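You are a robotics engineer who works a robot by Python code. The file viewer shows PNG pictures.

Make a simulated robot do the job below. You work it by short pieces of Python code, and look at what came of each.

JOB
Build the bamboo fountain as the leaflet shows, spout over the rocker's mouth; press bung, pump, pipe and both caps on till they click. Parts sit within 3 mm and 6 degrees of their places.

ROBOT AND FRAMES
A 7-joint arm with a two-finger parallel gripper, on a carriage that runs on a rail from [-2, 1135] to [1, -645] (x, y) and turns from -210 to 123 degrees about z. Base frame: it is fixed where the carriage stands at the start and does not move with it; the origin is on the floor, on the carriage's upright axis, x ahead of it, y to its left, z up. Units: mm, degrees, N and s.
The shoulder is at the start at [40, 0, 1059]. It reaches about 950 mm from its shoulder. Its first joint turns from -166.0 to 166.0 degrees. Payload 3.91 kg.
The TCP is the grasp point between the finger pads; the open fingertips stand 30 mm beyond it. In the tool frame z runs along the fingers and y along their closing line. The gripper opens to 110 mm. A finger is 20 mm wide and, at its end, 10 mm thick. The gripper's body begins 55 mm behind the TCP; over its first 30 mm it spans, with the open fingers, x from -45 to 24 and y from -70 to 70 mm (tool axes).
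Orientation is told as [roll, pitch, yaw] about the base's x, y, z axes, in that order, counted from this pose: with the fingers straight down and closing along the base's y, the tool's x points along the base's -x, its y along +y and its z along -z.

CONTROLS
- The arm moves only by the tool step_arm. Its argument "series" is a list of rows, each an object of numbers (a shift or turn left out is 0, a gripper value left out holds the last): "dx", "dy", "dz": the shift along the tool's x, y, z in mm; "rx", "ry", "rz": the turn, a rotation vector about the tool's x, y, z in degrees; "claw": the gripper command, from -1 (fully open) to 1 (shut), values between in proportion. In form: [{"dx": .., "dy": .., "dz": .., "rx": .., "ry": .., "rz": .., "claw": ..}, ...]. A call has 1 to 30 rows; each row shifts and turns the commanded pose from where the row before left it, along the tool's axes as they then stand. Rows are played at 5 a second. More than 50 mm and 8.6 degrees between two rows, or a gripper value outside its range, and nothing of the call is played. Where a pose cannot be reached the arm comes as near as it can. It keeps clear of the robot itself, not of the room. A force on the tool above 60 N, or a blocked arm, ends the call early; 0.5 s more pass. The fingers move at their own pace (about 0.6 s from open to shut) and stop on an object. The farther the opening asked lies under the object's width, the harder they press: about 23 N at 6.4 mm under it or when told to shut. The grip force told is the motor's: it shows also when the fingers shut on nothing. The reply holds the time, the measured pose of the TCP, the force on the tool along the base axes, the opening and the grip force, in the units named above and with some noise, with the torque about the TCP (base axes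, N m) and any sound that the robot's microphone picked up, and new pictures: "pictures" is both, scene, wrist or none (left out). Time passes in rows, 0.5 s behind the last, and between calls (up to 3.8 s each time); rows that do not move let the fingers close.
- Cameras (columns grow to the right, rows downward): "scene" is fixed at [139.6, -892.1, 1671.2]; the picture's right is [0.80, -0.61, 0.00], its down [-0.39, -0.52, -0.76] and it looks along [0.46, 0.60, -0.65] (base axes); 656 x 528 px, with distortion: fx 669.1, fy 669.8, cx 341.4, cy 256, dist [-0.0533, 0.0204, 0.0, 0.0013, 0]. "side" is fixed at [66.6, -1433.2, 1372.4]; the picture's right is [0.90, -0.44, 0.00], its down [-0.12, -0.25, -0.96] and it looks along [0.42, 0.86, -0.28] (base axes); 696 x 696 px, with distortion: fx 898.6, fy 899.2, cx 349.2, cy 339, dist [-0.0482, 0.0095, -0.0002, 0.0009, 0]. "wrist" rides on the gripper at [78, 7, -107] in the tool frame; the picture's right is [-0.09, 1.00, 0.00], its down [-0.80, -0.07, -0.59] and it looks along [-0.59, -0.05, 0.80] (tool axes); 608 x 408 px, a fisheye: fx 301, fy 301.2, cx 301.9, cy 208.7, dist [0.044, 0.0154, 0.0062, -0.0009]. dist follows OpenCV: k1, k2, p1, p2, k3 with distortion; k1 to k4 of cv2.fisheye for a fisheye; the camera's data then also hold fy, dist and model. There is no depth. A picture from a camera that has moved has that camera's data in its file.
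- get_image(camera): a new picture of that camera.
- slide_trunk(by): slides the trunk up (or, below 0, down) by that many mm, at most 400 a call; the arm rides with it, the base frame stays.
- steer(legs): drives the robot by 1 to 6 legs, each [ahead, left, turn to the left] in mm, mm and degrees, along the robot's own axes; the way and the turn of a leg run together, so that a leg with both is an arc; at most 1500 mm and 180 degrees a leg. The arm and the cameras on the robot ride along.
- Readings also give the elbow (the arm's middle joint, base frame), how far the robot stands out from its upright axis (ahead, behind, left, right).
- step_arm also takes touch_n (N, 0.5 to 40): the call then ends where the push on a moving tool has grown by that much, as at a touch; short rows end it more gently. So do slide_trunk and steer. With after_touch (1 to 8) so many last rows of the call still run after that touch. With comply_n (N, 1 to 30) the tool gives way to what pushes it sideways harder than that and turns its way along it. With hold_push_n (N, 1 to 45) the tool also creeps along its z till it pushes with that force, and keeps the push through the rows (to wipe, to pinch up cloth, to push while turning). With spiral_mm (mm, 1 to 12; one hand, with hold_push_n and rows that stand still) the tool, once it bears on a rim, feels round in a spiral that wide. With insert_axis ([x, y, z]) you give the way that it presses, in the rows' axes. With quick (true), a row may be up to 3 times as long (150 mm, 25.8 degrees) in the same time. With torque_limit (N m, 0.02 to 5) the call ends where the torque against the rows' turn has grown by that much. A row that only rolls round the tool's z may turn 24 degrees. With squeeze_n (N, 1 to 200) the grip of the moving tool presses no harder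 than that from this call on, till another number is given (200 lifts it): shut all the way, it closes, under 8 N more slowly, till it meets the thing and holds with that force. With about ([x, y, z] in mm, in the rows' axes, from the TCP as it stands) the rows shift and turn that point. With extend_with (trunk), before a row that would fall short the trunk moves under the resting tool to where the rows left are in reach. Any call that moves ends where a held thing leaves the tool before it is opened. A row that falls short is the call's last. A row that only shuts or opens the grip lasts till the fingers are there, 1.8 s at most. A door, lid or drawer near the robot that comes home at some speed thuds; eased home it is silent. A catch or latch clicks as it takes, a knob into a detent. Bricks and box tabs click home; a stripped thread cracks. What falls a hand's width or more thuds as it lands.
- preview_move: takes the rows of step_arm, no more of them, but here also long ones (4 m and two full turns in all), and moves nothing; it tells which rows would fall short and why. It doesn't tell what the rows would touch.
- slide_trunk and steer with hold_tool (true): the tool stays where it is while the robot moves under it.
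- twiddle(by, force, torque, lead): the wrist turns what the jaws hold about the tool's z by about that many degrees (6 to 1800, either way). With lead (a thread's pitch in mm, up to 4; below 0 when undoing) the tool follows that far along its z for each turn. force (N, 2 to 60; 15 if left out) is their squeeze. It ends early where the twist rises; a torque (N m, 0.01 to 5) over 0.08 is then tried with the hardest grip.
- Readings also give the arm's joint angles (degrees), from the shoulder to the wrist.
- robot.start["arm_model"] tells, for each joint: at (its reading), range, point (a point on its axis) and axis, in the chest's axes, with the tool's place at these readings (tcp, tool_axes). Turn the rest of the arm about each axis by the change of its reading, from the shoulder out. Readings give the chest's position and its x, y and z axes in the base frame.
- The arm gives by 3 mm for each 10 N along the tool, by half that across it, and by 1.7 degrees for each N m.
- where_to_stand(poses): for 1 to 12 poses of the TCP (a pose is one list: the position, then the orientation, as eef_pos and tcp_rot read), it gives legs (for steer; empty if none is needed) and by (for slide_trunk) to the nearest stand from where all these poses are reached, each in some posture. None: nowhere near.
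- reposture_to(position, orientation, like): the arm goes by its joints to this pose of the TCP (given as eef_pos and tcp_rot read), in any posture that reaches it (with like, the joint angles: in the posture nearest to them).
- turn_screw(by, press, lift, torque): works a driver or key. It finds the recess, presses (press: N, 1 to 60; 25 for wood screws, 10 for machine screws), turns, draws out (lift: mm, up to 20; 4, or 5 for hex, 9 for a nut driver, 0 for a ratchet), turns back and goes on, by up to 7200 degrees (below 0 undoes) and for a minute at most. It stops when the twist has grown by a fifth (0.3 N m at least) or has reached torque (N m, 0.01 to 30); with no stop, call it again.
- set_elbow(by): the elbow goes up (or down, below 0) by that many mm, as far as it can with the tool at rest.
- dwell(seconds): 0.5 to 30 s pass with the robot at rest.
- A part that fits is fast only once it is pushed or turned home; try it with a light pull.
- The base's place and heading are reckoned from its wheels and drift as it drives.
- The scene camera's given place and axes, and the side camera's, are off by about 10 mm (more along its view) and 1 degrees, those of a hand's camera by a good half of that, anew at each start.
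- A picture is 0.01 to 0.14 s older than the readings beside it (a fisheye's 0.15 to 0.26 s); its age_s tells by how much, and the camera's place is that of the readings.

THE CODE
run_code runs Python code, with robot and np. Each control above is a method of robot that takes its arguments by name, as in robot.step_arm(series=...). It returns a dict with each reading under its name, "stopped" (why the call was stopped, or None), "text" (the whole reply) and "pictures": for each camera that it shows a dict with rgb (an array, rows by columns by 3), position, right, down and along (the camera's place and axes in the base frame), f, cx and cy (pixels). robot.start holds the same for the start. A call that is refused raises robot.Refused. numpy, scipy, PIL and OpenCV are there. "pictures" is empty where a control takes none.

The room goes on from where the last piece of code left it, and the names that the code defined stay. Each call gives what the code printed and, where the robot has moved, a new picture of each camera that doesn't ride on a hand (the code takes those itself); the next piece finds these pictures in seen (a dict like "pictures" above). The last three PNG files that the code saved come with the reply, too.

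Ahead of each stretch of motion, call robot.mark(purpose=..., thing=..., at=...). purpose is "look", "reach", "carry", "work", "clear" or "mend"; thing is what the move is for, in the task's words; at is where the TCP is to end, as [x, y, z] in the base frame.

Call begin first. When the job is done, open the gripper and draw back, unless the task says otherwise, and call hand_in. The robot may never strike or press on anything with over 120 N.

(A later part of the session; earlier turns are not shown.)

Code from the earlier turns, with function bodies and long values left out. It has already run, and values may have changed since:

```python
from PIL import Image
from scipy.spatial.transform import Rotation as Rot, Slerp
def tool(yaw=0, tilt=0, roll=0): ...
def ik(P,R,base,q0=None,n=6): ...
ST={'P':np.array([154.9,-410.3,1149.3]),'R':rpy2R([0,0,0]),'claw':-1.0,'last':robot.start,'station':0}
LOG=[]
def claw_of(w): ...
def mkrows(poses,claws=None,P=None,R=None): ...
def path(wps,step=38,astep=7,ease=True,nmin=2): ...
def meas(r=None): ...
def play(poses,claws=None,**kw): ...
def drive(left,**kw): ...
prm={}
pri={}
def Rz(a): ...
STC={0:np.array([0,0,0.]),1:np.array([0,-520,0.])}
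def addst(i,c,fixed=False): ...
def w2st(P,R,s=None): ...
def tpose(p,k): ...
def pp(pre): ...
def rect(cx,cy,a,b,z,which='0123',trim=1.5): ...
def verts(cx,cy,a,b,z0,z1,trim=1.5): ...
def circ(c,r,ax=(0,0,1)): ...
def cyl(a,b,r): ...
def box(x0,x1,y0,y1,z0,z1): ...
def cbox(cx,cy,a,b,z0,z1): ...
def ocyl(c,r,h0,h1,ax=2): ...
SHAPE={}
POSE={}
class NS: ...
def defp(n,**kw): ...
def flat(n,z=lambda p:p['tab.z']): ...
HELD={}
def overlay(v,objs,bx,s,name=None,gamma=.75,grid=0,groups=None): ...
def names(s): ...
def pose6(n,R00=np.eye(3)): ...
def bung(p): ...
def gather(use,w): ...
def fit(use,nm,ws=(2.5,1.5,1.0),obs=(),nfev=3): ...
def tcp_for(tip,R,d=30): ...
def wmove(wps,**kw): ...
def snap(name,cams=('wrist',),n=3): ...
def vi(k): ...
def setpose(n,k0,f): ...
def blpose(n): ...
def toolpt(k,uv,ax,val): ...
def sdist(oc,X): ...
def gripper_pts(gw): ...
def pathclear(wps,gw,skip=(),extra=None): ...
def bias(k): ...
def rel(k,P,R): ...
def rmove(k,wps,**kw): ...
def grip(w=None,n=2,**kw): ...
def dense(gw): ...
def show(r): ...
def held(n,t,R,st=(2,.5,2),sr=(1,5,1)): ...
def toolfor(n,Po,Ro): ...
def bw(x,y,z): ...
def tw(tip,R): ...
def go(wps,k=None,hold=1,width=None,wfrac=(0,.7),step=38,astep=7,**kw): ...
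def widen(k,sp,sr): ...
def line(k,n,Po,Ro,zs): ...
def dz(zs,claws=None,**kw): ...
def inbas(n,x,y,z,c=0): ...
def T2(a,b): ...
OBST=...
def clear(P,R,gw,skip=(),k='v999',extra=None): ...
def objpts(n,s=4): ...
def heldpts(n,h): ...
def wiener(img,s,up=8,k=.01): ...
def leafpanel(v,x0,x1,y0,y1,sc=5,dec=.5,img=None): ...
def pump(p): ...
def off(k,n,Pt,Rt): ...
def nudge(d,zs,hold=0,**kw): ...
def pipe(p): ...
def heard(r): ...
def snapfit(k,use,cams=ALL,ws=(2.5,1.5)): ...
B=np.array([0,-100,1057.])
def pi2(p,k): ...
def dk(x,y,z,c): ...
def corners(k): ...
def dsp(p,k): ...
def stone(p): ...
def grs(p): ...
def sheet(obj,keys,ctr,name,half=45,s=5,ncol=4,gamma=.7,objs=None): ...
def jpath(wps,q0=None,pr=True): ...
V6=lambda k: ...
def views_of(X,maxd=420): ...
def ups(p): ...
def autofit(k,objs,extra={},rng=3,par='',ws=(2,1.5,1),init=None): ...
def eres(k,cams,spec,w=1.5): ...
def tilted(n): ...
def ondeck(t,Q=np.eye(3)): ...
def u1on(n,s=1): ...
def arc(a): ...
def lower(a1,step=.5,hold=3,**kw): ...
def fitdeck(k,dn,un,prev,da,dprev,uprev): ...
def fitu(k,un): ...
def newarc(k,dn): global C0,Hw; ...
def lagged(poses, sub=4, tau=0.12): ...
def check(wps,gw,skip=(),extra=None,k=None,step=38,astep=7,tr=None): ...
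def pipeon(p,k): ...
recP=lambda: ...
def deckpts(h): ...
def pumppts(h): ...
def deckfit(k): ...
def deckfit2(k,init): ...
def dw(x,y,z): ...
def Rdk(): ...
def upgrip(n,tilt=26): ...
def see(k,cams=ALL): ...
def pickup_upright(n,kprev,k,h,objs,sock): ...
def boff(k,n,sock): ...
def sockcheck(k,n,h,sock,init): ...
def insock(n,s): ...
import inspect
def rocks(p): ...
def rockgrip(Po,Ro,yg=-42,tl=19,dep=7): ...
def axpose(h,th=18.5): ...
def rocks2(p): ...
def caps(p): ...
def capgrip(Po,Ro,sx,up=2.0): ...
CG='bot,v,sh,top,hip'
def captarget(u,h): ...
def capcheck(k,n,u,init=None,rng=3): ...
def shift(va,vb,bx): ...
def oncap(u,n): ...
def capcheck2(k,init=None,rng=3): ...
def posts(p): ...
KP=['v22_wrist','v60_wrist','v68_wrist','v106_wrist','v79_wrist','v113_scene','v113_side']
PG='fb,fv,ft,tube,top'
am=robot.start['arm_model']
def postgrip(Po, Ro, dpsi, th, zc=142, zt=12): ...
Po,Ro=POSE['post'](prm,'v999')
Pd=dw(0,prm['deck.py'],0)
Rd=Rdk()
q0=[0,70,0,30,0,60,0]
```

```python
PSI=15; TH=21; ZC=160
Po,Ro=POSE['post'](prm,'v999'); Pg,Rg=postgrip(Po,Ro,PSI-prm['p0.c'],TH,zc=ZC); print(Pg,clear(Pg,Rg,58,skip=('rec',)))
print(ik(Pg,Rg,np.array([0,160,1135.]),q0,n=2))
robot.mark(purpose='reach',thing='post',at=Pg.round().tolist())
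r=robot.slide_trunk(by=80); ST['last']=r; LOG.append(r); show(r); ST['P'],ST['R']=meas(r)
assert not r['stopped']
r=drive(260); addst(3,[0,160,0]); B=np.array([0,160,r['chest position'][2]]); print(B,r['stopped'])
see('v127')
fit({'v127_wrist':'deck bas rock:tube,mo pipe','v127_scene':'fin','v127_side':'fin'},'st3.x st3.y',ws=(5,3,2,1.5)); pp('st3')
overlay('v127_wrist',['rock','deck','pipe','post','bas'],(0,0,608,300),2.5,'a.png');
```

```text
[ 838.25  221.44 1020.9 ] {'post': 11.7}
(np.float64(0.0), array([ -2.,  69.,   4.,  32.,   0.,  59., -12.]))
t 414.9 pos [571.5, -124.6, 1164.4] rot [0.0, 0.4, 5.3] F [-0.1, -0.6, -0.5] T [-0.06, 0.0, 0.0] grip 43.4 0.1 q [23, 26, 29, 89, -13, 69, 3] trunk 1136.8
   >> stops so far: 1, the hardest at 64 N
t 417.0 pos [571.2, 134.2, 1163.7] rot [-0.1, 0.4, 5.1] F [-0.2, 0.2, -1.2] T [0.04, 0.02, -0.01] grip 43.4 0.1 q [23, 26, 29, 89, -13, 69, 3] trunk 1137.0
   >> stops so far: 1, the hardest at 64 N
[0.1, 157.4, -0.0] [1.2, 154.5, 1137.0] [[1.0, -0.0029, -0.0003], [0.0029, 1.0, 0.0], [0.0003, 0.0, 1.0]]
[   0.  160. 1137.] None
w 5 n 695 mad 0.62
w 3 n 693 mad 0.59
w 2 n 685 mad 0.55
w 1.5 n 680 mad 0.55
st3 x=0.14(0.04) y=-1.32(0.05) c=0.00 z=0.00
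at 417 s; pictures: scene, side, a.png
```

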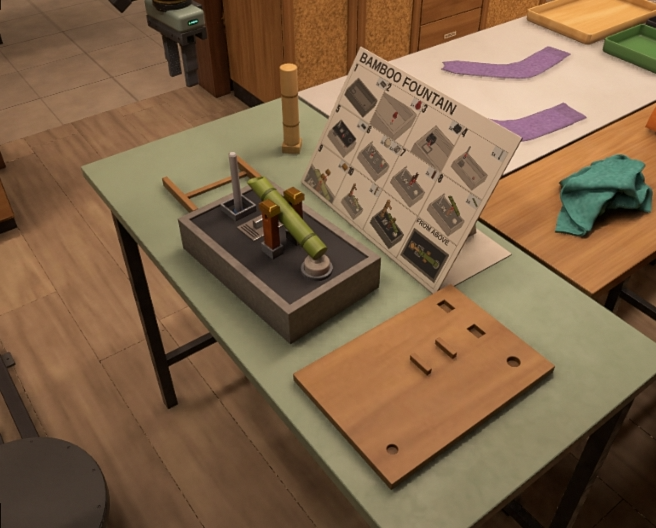

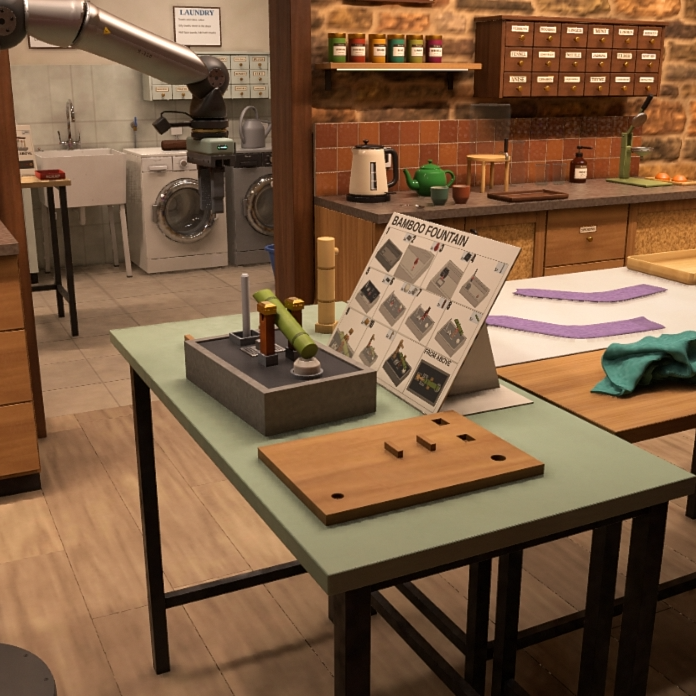

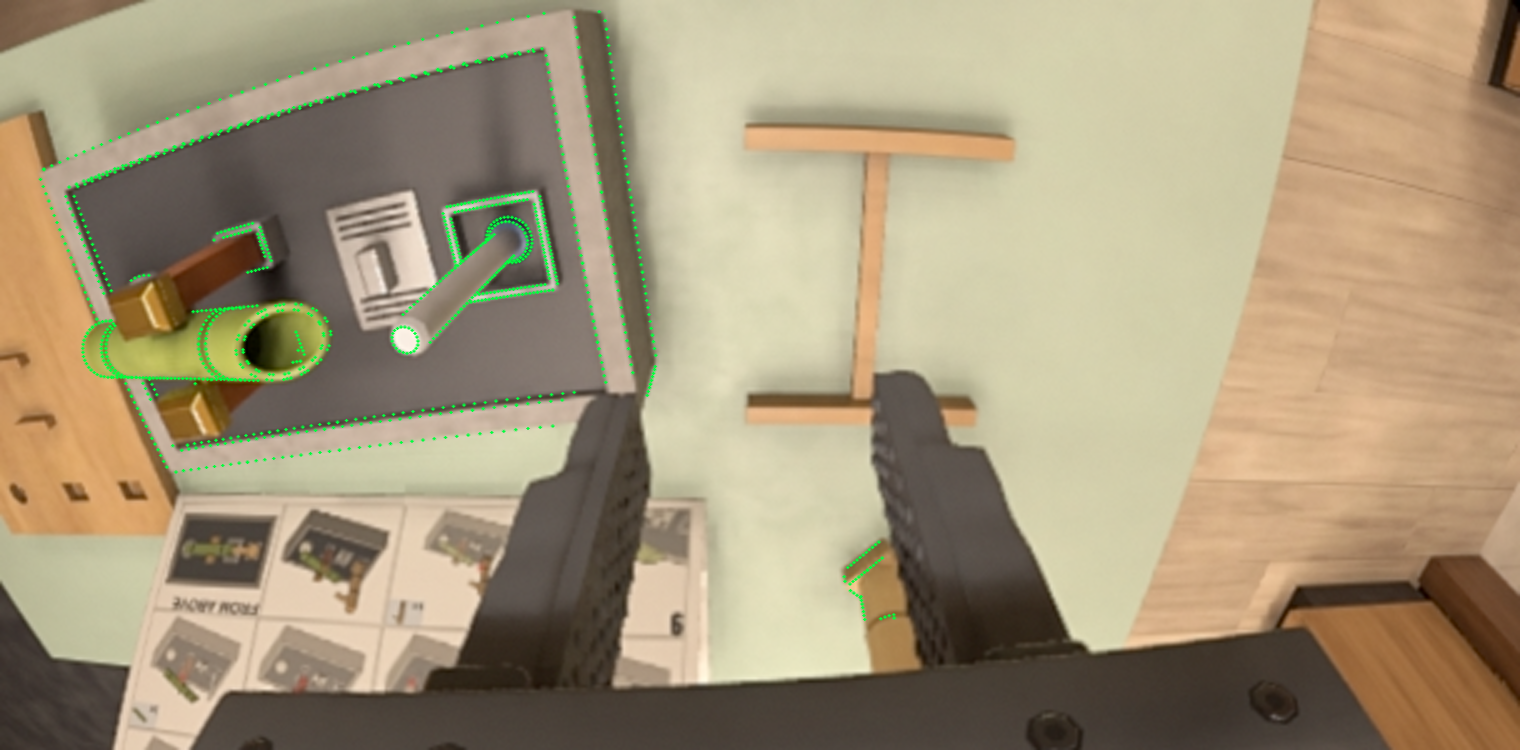

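```python
pre=Pg-Rg[:,2]*72
wps=[(np.array([770,205,1125.]),tool(13,17)),(pre,Rg)]
c=check(wps,60,skip=('rec',),tr='post'); print(c); assert min(c.values())>10
qs=jpath(wps+[(Pg,Rg)],ST['last']['joint angles'],pr=False); print(np.round(qs[-1]))
r=go(wps,hold=4,width=60,step=34)
see('v128'); widen('v128',2,.15)
overlay('v128_wrist',['post','deck','bas'],(100,0,500,270),3,'a.png');
sheet('fin',['v128_scene','v128_side'],[842,222,1020],'b.png',half=60,s=6,ncol=2,objs=['fin','post'])
```

```text
post [40, 40, 40, 40, 40, 40, 40, 40, 40, 40, 40, 40, 40, 40, 40, 40, 40, 40, 40, 40, 40, 40, 40, 40, 40, 40, 40, 40, 36, 31, 28, 26, 25, 24, 23, 22]
{'post': 21.0}
[  4.  70.  27.  32. -24.  60.  -5.]
t 420.0 pos [811.0, 215.6, 1090.3] rot [0.1, -20.9, 14.9] F [0.2, 0.12, 0.06] T [-0.02, -0.02, 0.02] grip 59.5 0.2 q [6, 60, 26, 42, -22, 61, -4] trunk 1135.4
   >> stops so far: 1, the hardest at 64 N
   err [-2.2 -0.5  2.2] [ 0.06  0.12 -0.06]
at 420 s; pictures: scene, side, a.png, b.png
```

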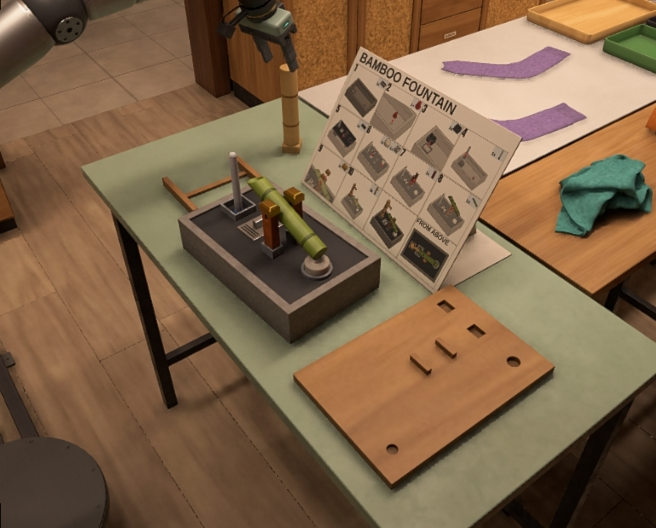

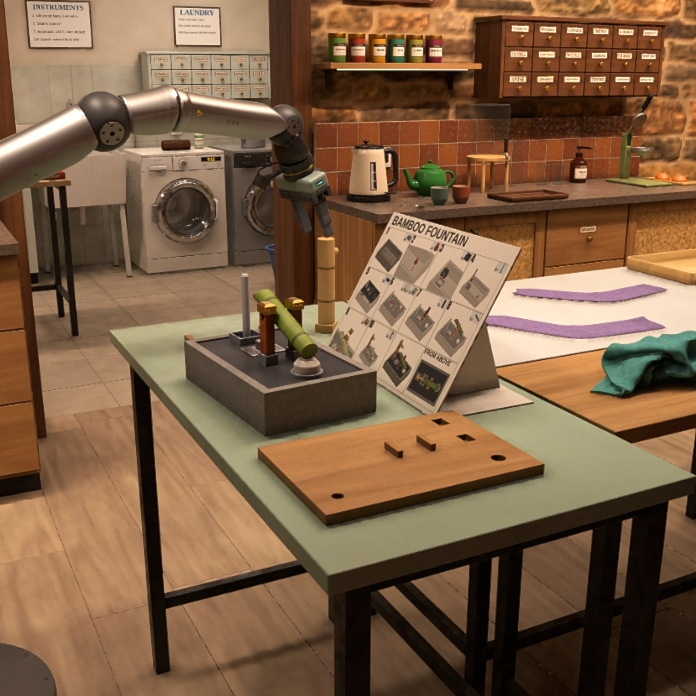

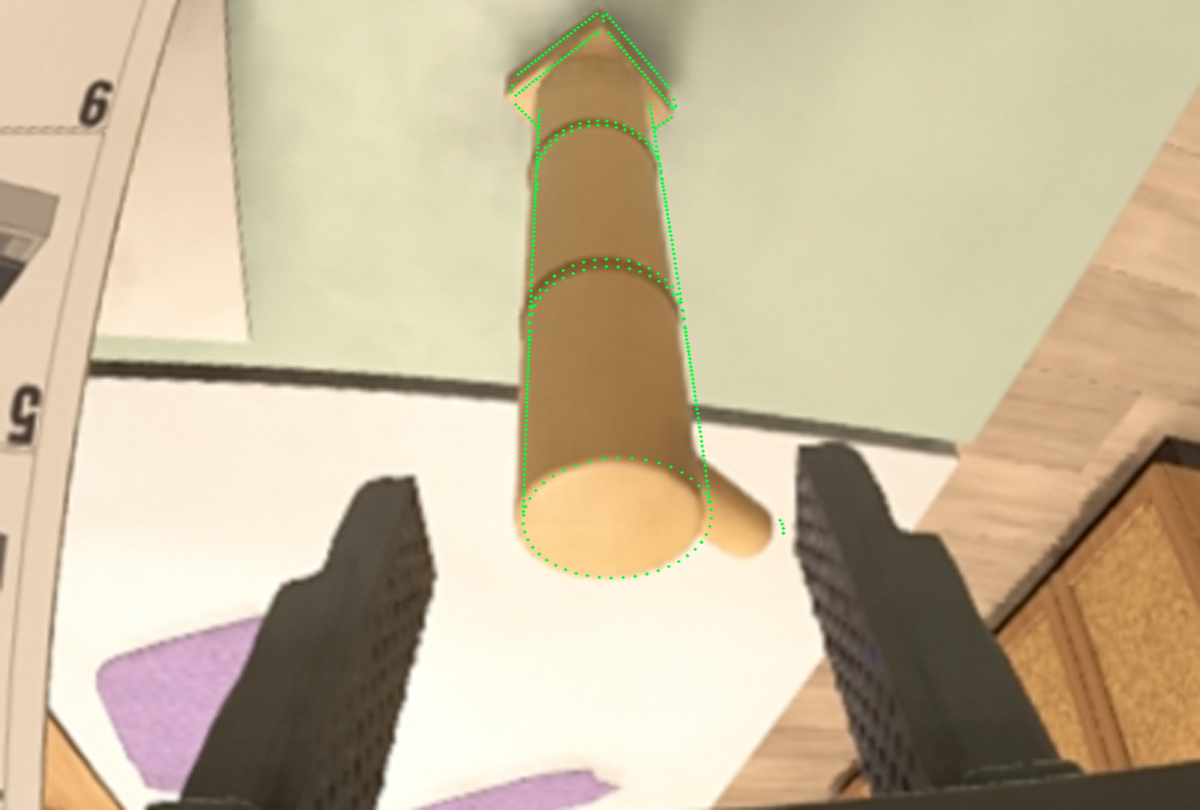

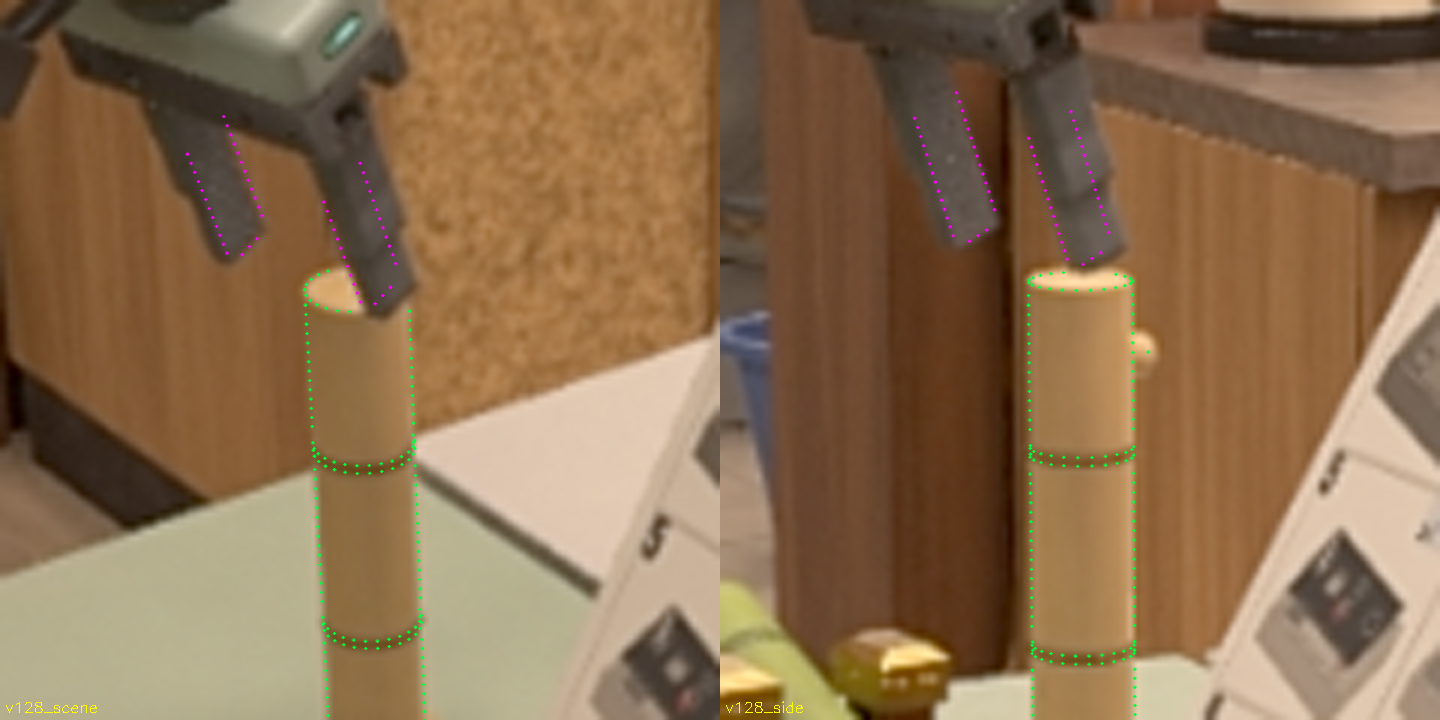

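```python
_posts=posts
def posts2(p):
    C,oc=_posts(p); o=NS(p,'po'); s=o.sr*.45; oc=oc[:2]
    for f0,f1 in((0,.33),(.33,.66),(.66,.97)):
        z=o.sz-o.sdz*(f0+f1)/2; oc.append(box(-s,s,-(o.r+(o.sl-o.r)*f1),-(o.r+(o.sl-o.r)*f0),z-s,z+s))
    return C,oc
SHAPE['post']=posts2
prm['po.nw']=2.5; pri['po.nw']=(2.5,1); prm['po.sl']=60; prm['po.sr']=7
use={k:'post:'+PG+',ring' for k in KP+['v127_scene','v127_side','v128_wrist']}; use['v128_scene']='fin'; use['v128_side']='fin'
prm['v128.y']=1
fit(use,V6('v128')+' p0',ws=(3,2)); fit(use,V6('v128')+' p0 po.r po.h po.fh po.n1 po.n2 po.a po.nw',ws=(2,1.5,1)); pp('p0 po v128')
use={'v128_wrist':'post:sp,se','v127_side':'post:sp,se'}
fit(use,'po.sz po.sl po.sdz po.sr',ws=(4,3,2,1.5)); pp('po')
overlay('v128_wrist',['post'],(240,0,380,210),6,'a.png');
overlay('v127_side',['post'],(300,225,360,345),8,'b.png');
```

```text
w 3 n 1000 mad 0.64
w 2 n 989 mad 0.62
w 2 n 991 mad 0.58
w 1.5 n 991 mad 0.57
w 1 n 970 mad 0.56
p0 x=842.27(0.09) y=222.40(0.11) c=137.34(0.27)
po a=19.81(0.06) fh=18.12(0.12) r=17.90(0.03) h=198.51(0.13) n1=69.15(0.09) n2=139.25(0.10) nw=2.53(0.06) sz=170.00 sl=60.00 sdz=8.00 sr=7.00
v128 x=0.34(0.28) y=1.51(0.16) z=-1.20(0.24) a=0.06(0.03) b=-0.08(0.06) c=0.08(0.14)
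w 4 n 31 mad 0.24
w 3 n 32 mad 0.34
w 2 n 31 mad 0.33
w 1.5 n 31 mad 0.32
po a=19.81 fh=18.12 r=17.90 h=198.51 n1=69.15 n2=139.25 nw=2.53 sz=170.48(0.45) sl=61.51(0.34) sdz=9.09(0.57) sr=7.78(0.08)
at 420 s; pictures: a.png, b.png
```

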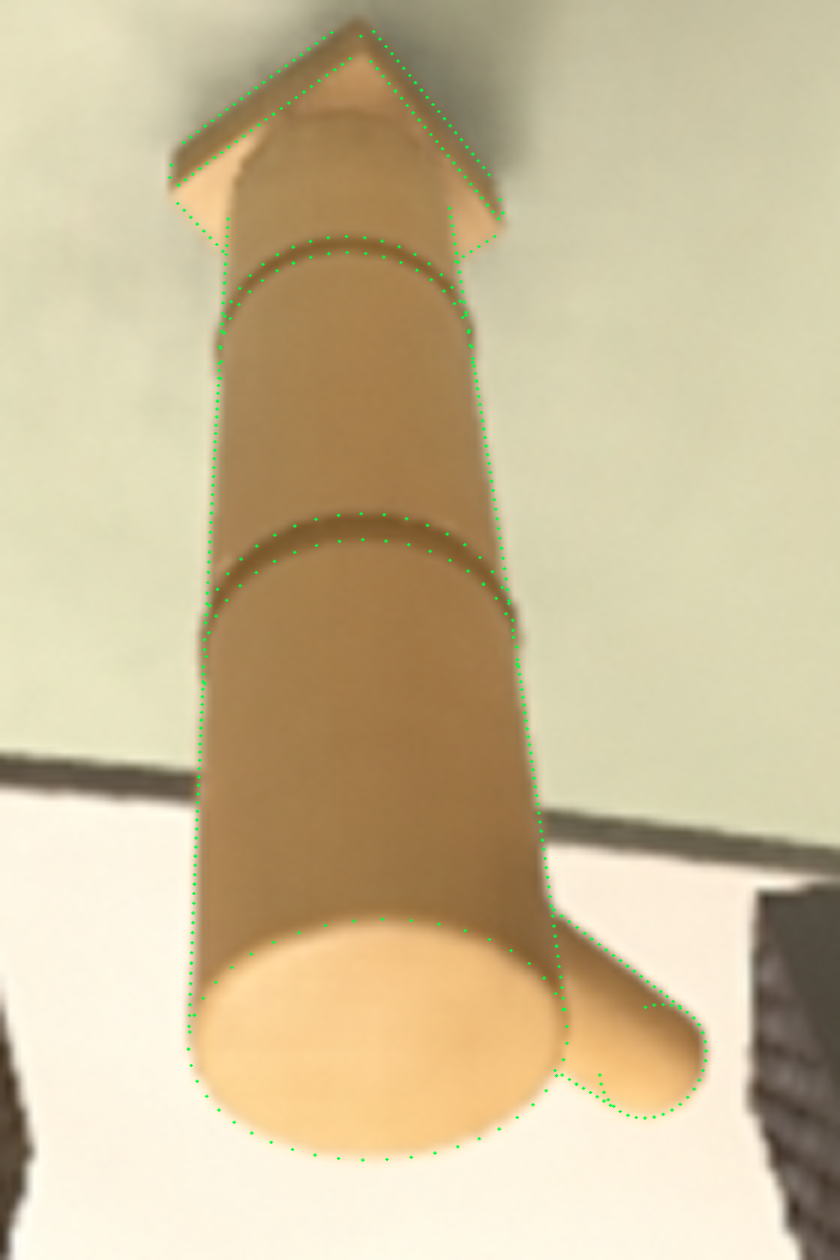

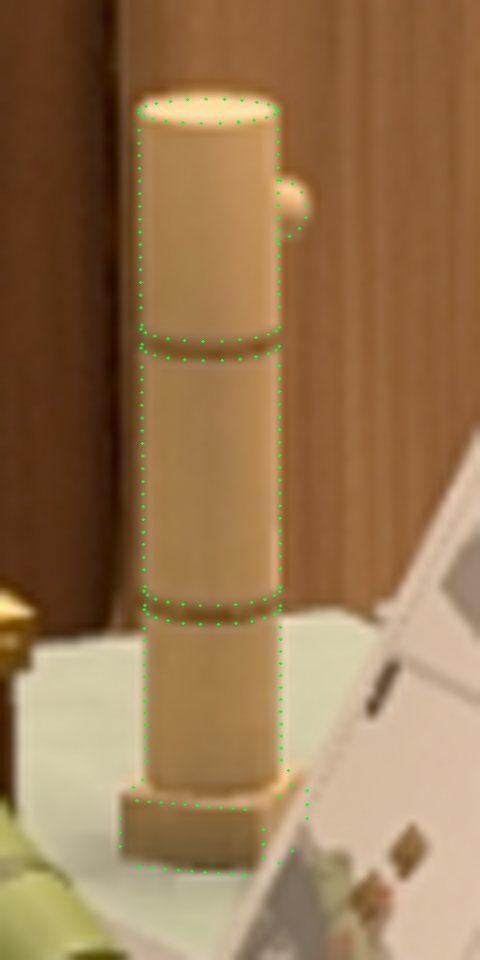

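```python
Po,Ro=POSE['post'](prm,'v999'); DPS=PSI-prm['p0.c']
Pg,Rg=postgrip(Po,Ro,DPS,TH,zc=162,zt=13); print(Pg,clear(Pg,Rg,60,skip=('rec',)),clear(Pg,Rg,40,skip=('rec',)))
poses=[rel('v128',Pg-Rg[:,2]*d,Rg) for d in (58,42,26,12,4,0,0)]
r=play(poses,[None,None,None,claw_of(52),claw_of(46),claw_of(46),claw_of(46)],touch_n=4); print(r['stopped'])
see('v129'); widen('v129',2,.15)
for c_ in 'xyzabc': prm['v129.'+c_]=prm['v128.'+c_]
fit({'v129_wrist':'post','v129_scene':'fin','v129_side':'fin'},V6('v129'),ws=(3,2,1.5,1)); pp('v129')
P,R=tpose(prm,'v129'); print('tool off',Rg.T@(P-Pg),np.degrees(Rot.from_matrix(Rg.T@R).as_rotvec()))
overlay('v129_wrist',['post'],(200,0,440,270),4,'a.png');
```

```text
[ 837.77  221.2  1023.84] {'post': 12.8} {'post': 2.8}
t 423.5 pos [838.2, 222.3, 1023.2] rot [-0.1, -21.0, 15.1] F [0.6, 0.6, -0.6] T [-0.01, 0.0, -0.01] grip 45.4 0.0 q [3, 70, 25, 32, -22, 60, -5] trunk 1135.4
   >> stops so far: 1, the hardest at 64 N
   err [-0.2  0.7  0.6] [-0.01  0.04  0.04]
None
changed between frames wrist 3123
w 3 n 295 mad 0.37
w 2 n 299 mad 0.4
w 1.5 n 295 mad 0.36
w 1 n 283 mad 0.3
v129 x=-0.77(0.15) y=0.97(0.05) z=0.37(0.17) a=0.06(0.02) b=0.00(0.05) c=-0.04(0.12)
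tool off [-0.2   0.01  0.67] [ 0.05 -0.05 -0.01]
at 423 s; pictures: scene, side, a.png
```

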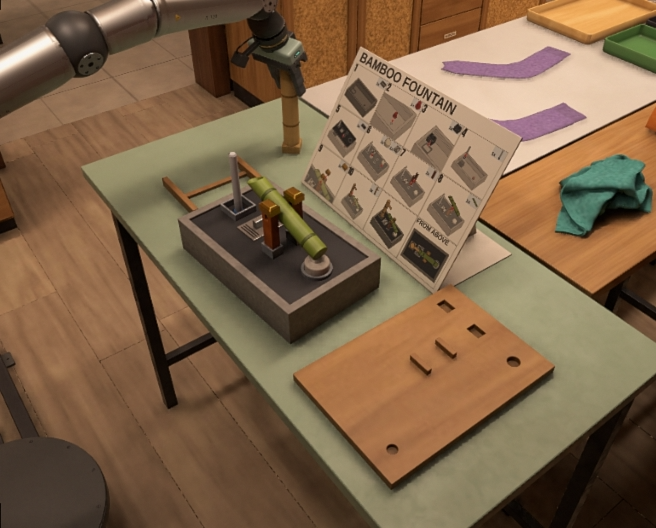

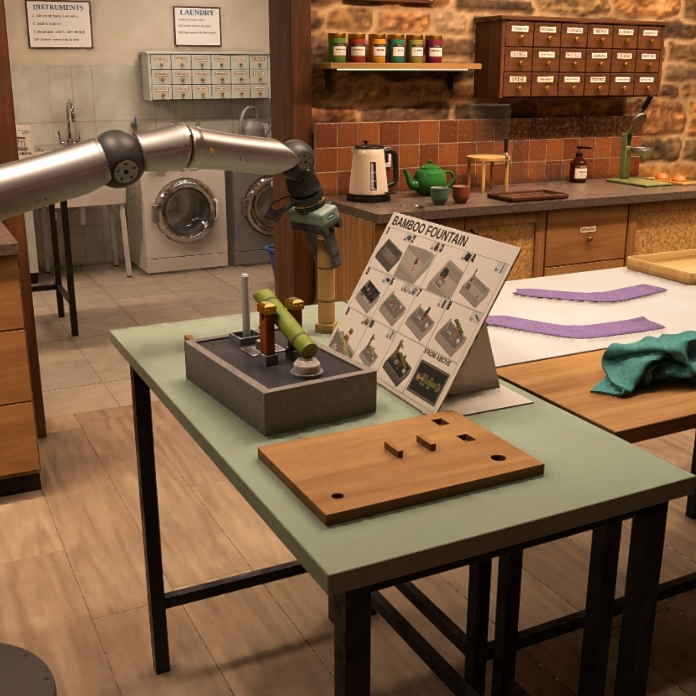

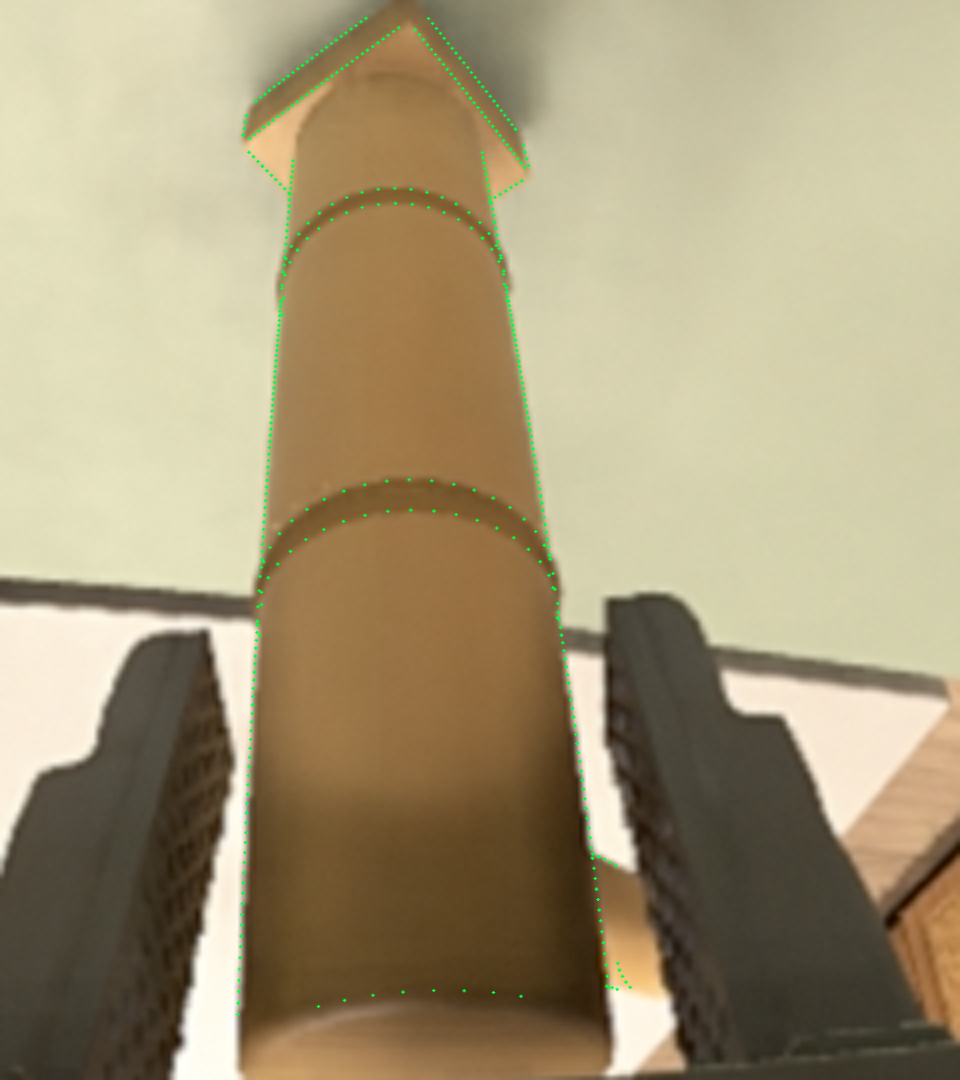

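```python
r=grip(None,3)
see('v130'); widen('v130',1,.1)
for c_ in 'xyzabc': prm['v130.'+c_]=prm['v129.'+c_]
P,R=tpose(prm,'v129'); Po,Ro=POSE['post'](prm,'v129')
setpose('post',130,held('hp',R.T@(Po-P),R.T@Ro,st=(1,1,.7),sr=(.6,.6,.6))); HELD['v130']='post'
PG2='fb,fv,ft,tube,ring'
fit({'v130_wrist':'post:'+PG2},'hp',ws=(3,2,1.5,1)); pp('hp'); print(R.T@(Po-P))
print(POSE['post'](prm,'v130')[0],Po,np.degrees(Rot.from_matrix(Ro.T@POSE['post'](prm,'v130')[1]).as_rotvec()))
overlay('v130_wrist',['post'],(200,0,440,270),4,'a.png');
print(POSE['pipe'](prm,'v999')); pp('pipe')
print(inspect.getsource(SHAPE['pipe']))
```

```text
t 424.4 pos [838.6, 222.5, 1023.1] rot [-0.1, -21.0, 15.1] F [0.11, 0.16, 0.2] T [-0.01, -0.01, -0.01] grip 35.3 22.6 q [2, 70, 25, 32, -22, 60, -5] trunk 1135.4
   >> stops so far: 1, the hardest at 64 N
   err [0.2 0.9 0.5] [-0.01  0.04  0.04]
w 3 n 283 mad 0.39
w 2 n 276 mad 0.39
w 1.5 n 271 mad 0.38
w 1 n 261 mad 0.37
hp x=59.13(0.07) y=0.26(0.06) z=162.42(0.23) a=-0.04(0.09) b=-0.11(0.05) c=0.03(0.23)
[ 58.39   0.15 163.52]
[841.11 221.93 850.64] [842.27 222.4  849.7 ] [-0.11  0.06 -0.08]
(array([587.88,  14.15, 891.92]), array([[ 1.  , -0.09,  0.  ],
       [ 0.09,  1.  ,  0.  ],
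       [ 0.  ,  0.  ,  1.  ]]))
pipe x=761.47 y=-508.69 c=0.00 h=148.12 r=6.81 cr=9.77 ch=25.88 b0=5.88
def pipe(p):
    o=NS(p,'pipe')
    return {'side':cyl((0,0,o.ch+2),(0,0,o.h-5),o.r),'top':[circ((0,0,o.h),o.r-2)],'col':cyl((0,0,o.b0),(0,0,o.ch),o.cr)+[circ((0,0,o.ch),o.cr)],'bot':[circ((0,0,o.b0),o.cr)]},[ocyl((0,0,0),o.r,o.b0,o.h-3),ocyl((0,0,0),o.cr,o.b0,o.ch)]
at 424 s; pictures: scene, side, a.png
```

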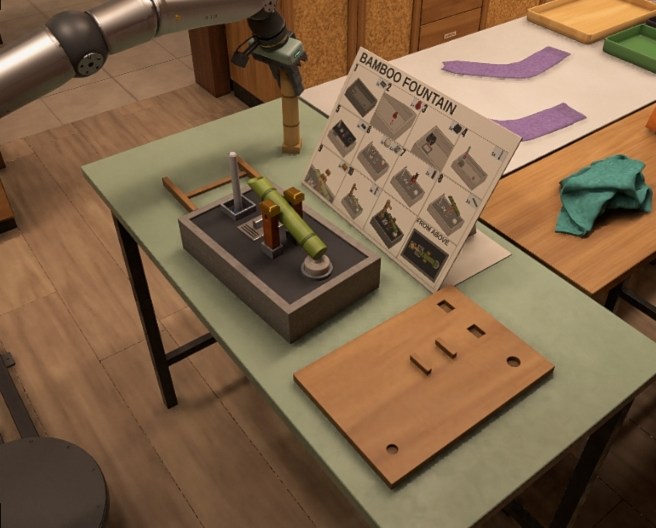

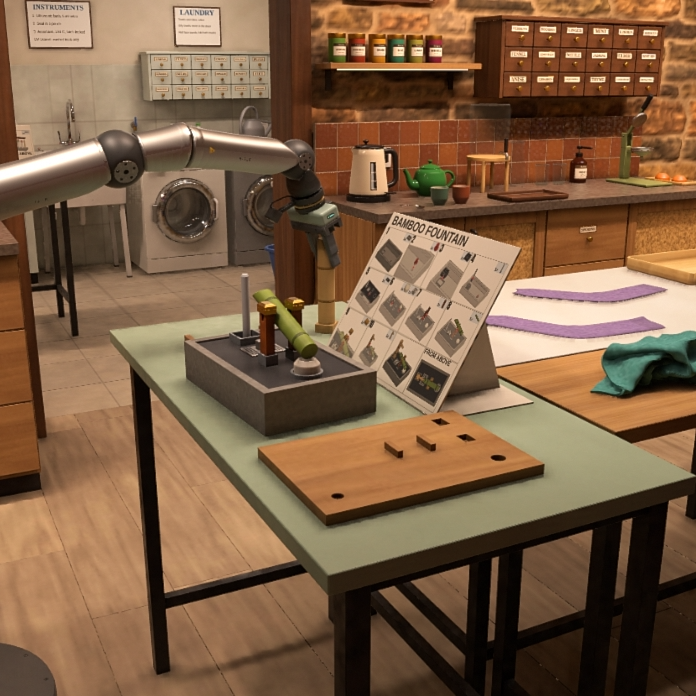

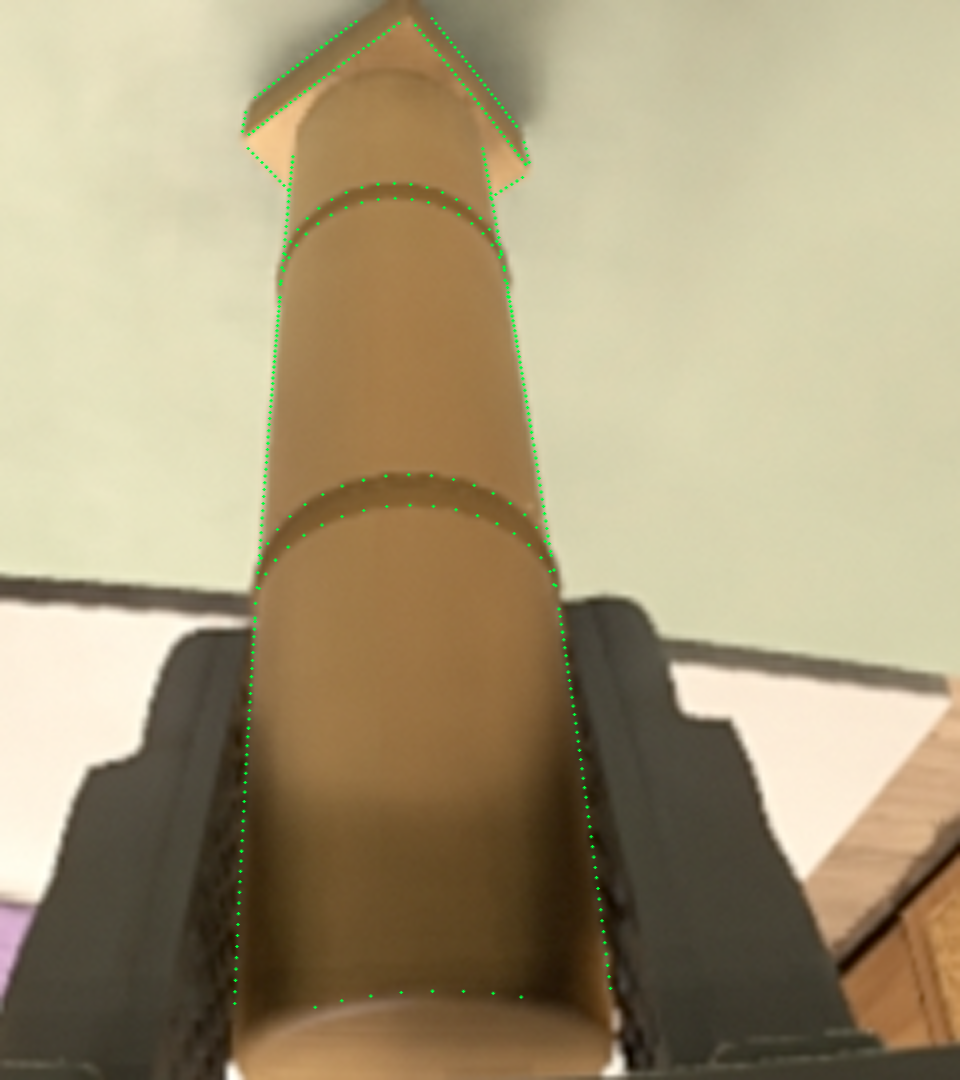

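```python
Ps=dw(0,prm['deck.py'],0); Rs=Rdk(); print(Ps)
Pp=POSE['pipe'](prm,'v999')[0]; ztop=Pp[2]+prm['pipe.h']
ow=[([840,222,880],137.3),([770,195,985],105),([665,95,1070],48),([594,22,1072],9)]
wps=[toolfor('hp',p_,Rz(a)) for p_,a in ow]+[toolfor('hp',[Ps[0],Ps[1],ztop+14],Rs)]
c=check(wps,35,skip=('rec','post'),step=32,astep=6); print(c)
c2=check(wps,35,skip=('rec','post'),extra=heldpts('post','hp'),tr='pipe',step=32,astep=6); print(c2)
qs=jpath(wps+[toolfor('hp',Ps,Rs)],ST['last']['joint angles'],pr=False); print(np.round(qs[::3]))
print(clear(*toolfor('hp',Ps,Rs),56,skip=('rec','post')))
pt=[(P_,R_) for P_,R_ in path([w2st(*w) for w in wps],32,6)]; print(len(pt)); print(robot.preview_move(series=mkrows(pt))['text'] if len(pt)<=30 else '')
```

```text
[587.53  14.47 916.45]
{}
pipe [40, 40, 40, 40, 40, 40, 40, 40, 40, 40, 40, 40, 40, 40, 40, 40, 40, 40, 40, 40, 40, 40, 40, 40, 40, 40, 40, 40, 40, 40, 40, 40, 40, 40, 40, 40, 40, 40, 40, 40, 40, 40, 40, 40, 40, 40, 40, 40, 40, 40, 40, 40, 40, 40, 40, 40, 40, 40, 40, 40, 40, 40, 40, 40, 40, 38, 36, 35, 35, 34, 33, 32, 30, 28, 25, 22, 21, 20, 19, 18, 18]
{'table': 1.3, 'pipe': 17.0}
[[  3.  69.  25.  30. -22.  62.  -6.]
 [  3.  57.  20.  42. -22.  63.  13.]
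 [  1.  45.  14.  55. -22.  63.  35.]
 [ -0.  39.   8.  59. -22.  69.  53.]
 [ -1.  35.   3.  60. -21.  76.  68.]
 [ -1.  33.  -2.  63. -20.  81.  83.]
 [  0.  31.  -6.  66. -18.  86.  98.]
 [  2.  31.  -9.  72. -15.  83. 110.]
 [  1.  35.  -9.  82. -15.  70. 114.]]
{'pipe': 29.7}
25
every row is in reach
at 424 s; pictures: scene, side
```

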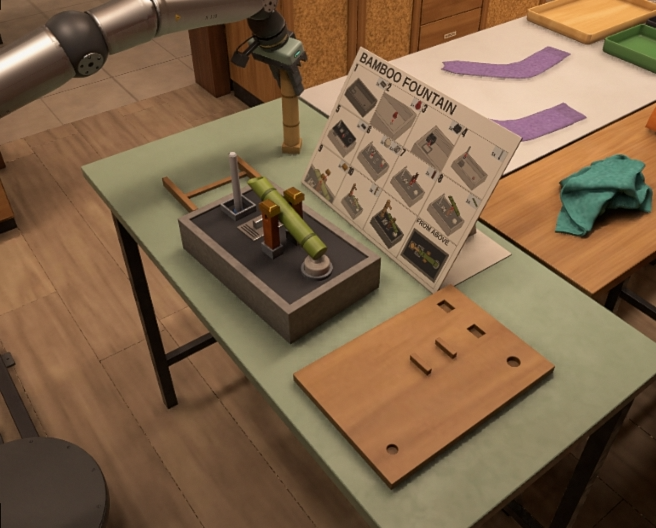

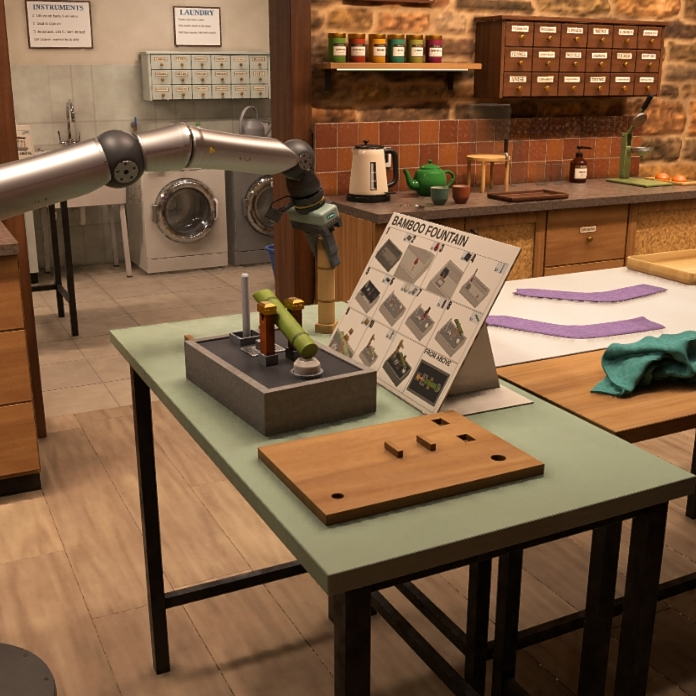

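```python
robot.mark(purpose='carry',thing='post',at=toolfor('hp',Ps,Rs)[0].round().tolist())
r=go(wps,hold=5,step=32,astep=6); print(heard(r))
see('v131'); HELD['v131']='post'; widen('v131',2,.15)
autofit('v131','deck bas rock:tube,mo,ring,tail pipe gr:ft,ht cap1:'+CG+' cap2:'+CG)
overlay('v131_wrist',['post','deck','rock','pipe','cap1','cap2','gr','bas'],(100,0,500,270),3.5,'a.png');
sheet('post',['v131_scene','v131_side'],[588,14,1080],'b.png',half=60,s=6,ncol=2,objs=['post','pipe'])
```

```text
t 430.5 pos [587.8, 18.0, 1227.1] rot [0.0, -20.9, -116.7] F [0.21, 0.22, -1.1] T [0.02, 0.04, -0.05] grip 35.3 23.0 q [2, 30, -7, 70, -16, 87, 110] trunk 1135.4
   >> stops so far: 1, the hardest at 64 N
   err [-0.9 -0.3  0.2] [-0.01 -0.1   0.43]
[]
[(-285, [0.4, 1.1, 1.1]), (-278, [0.2, 0.5, 0.7]), (-274, [0.1, 0.9, 0.7]), (-272, [0.0, 1.1, 1.1]), (-270, [0.3, -0.8, -0.6])]
w 2 n 469 mad 0.77
w 1.5 n 456 mad 0.62
w 1 n 436 mad 0.56
v131 x=2.42(0.25) y=2.59(0.25) z=0.67(0.26) a=-0.29(0.04) b=0.38(0.04) c=-0.16(0.04)
at 431 s; pictures: scene, side, a.png, b.png
```

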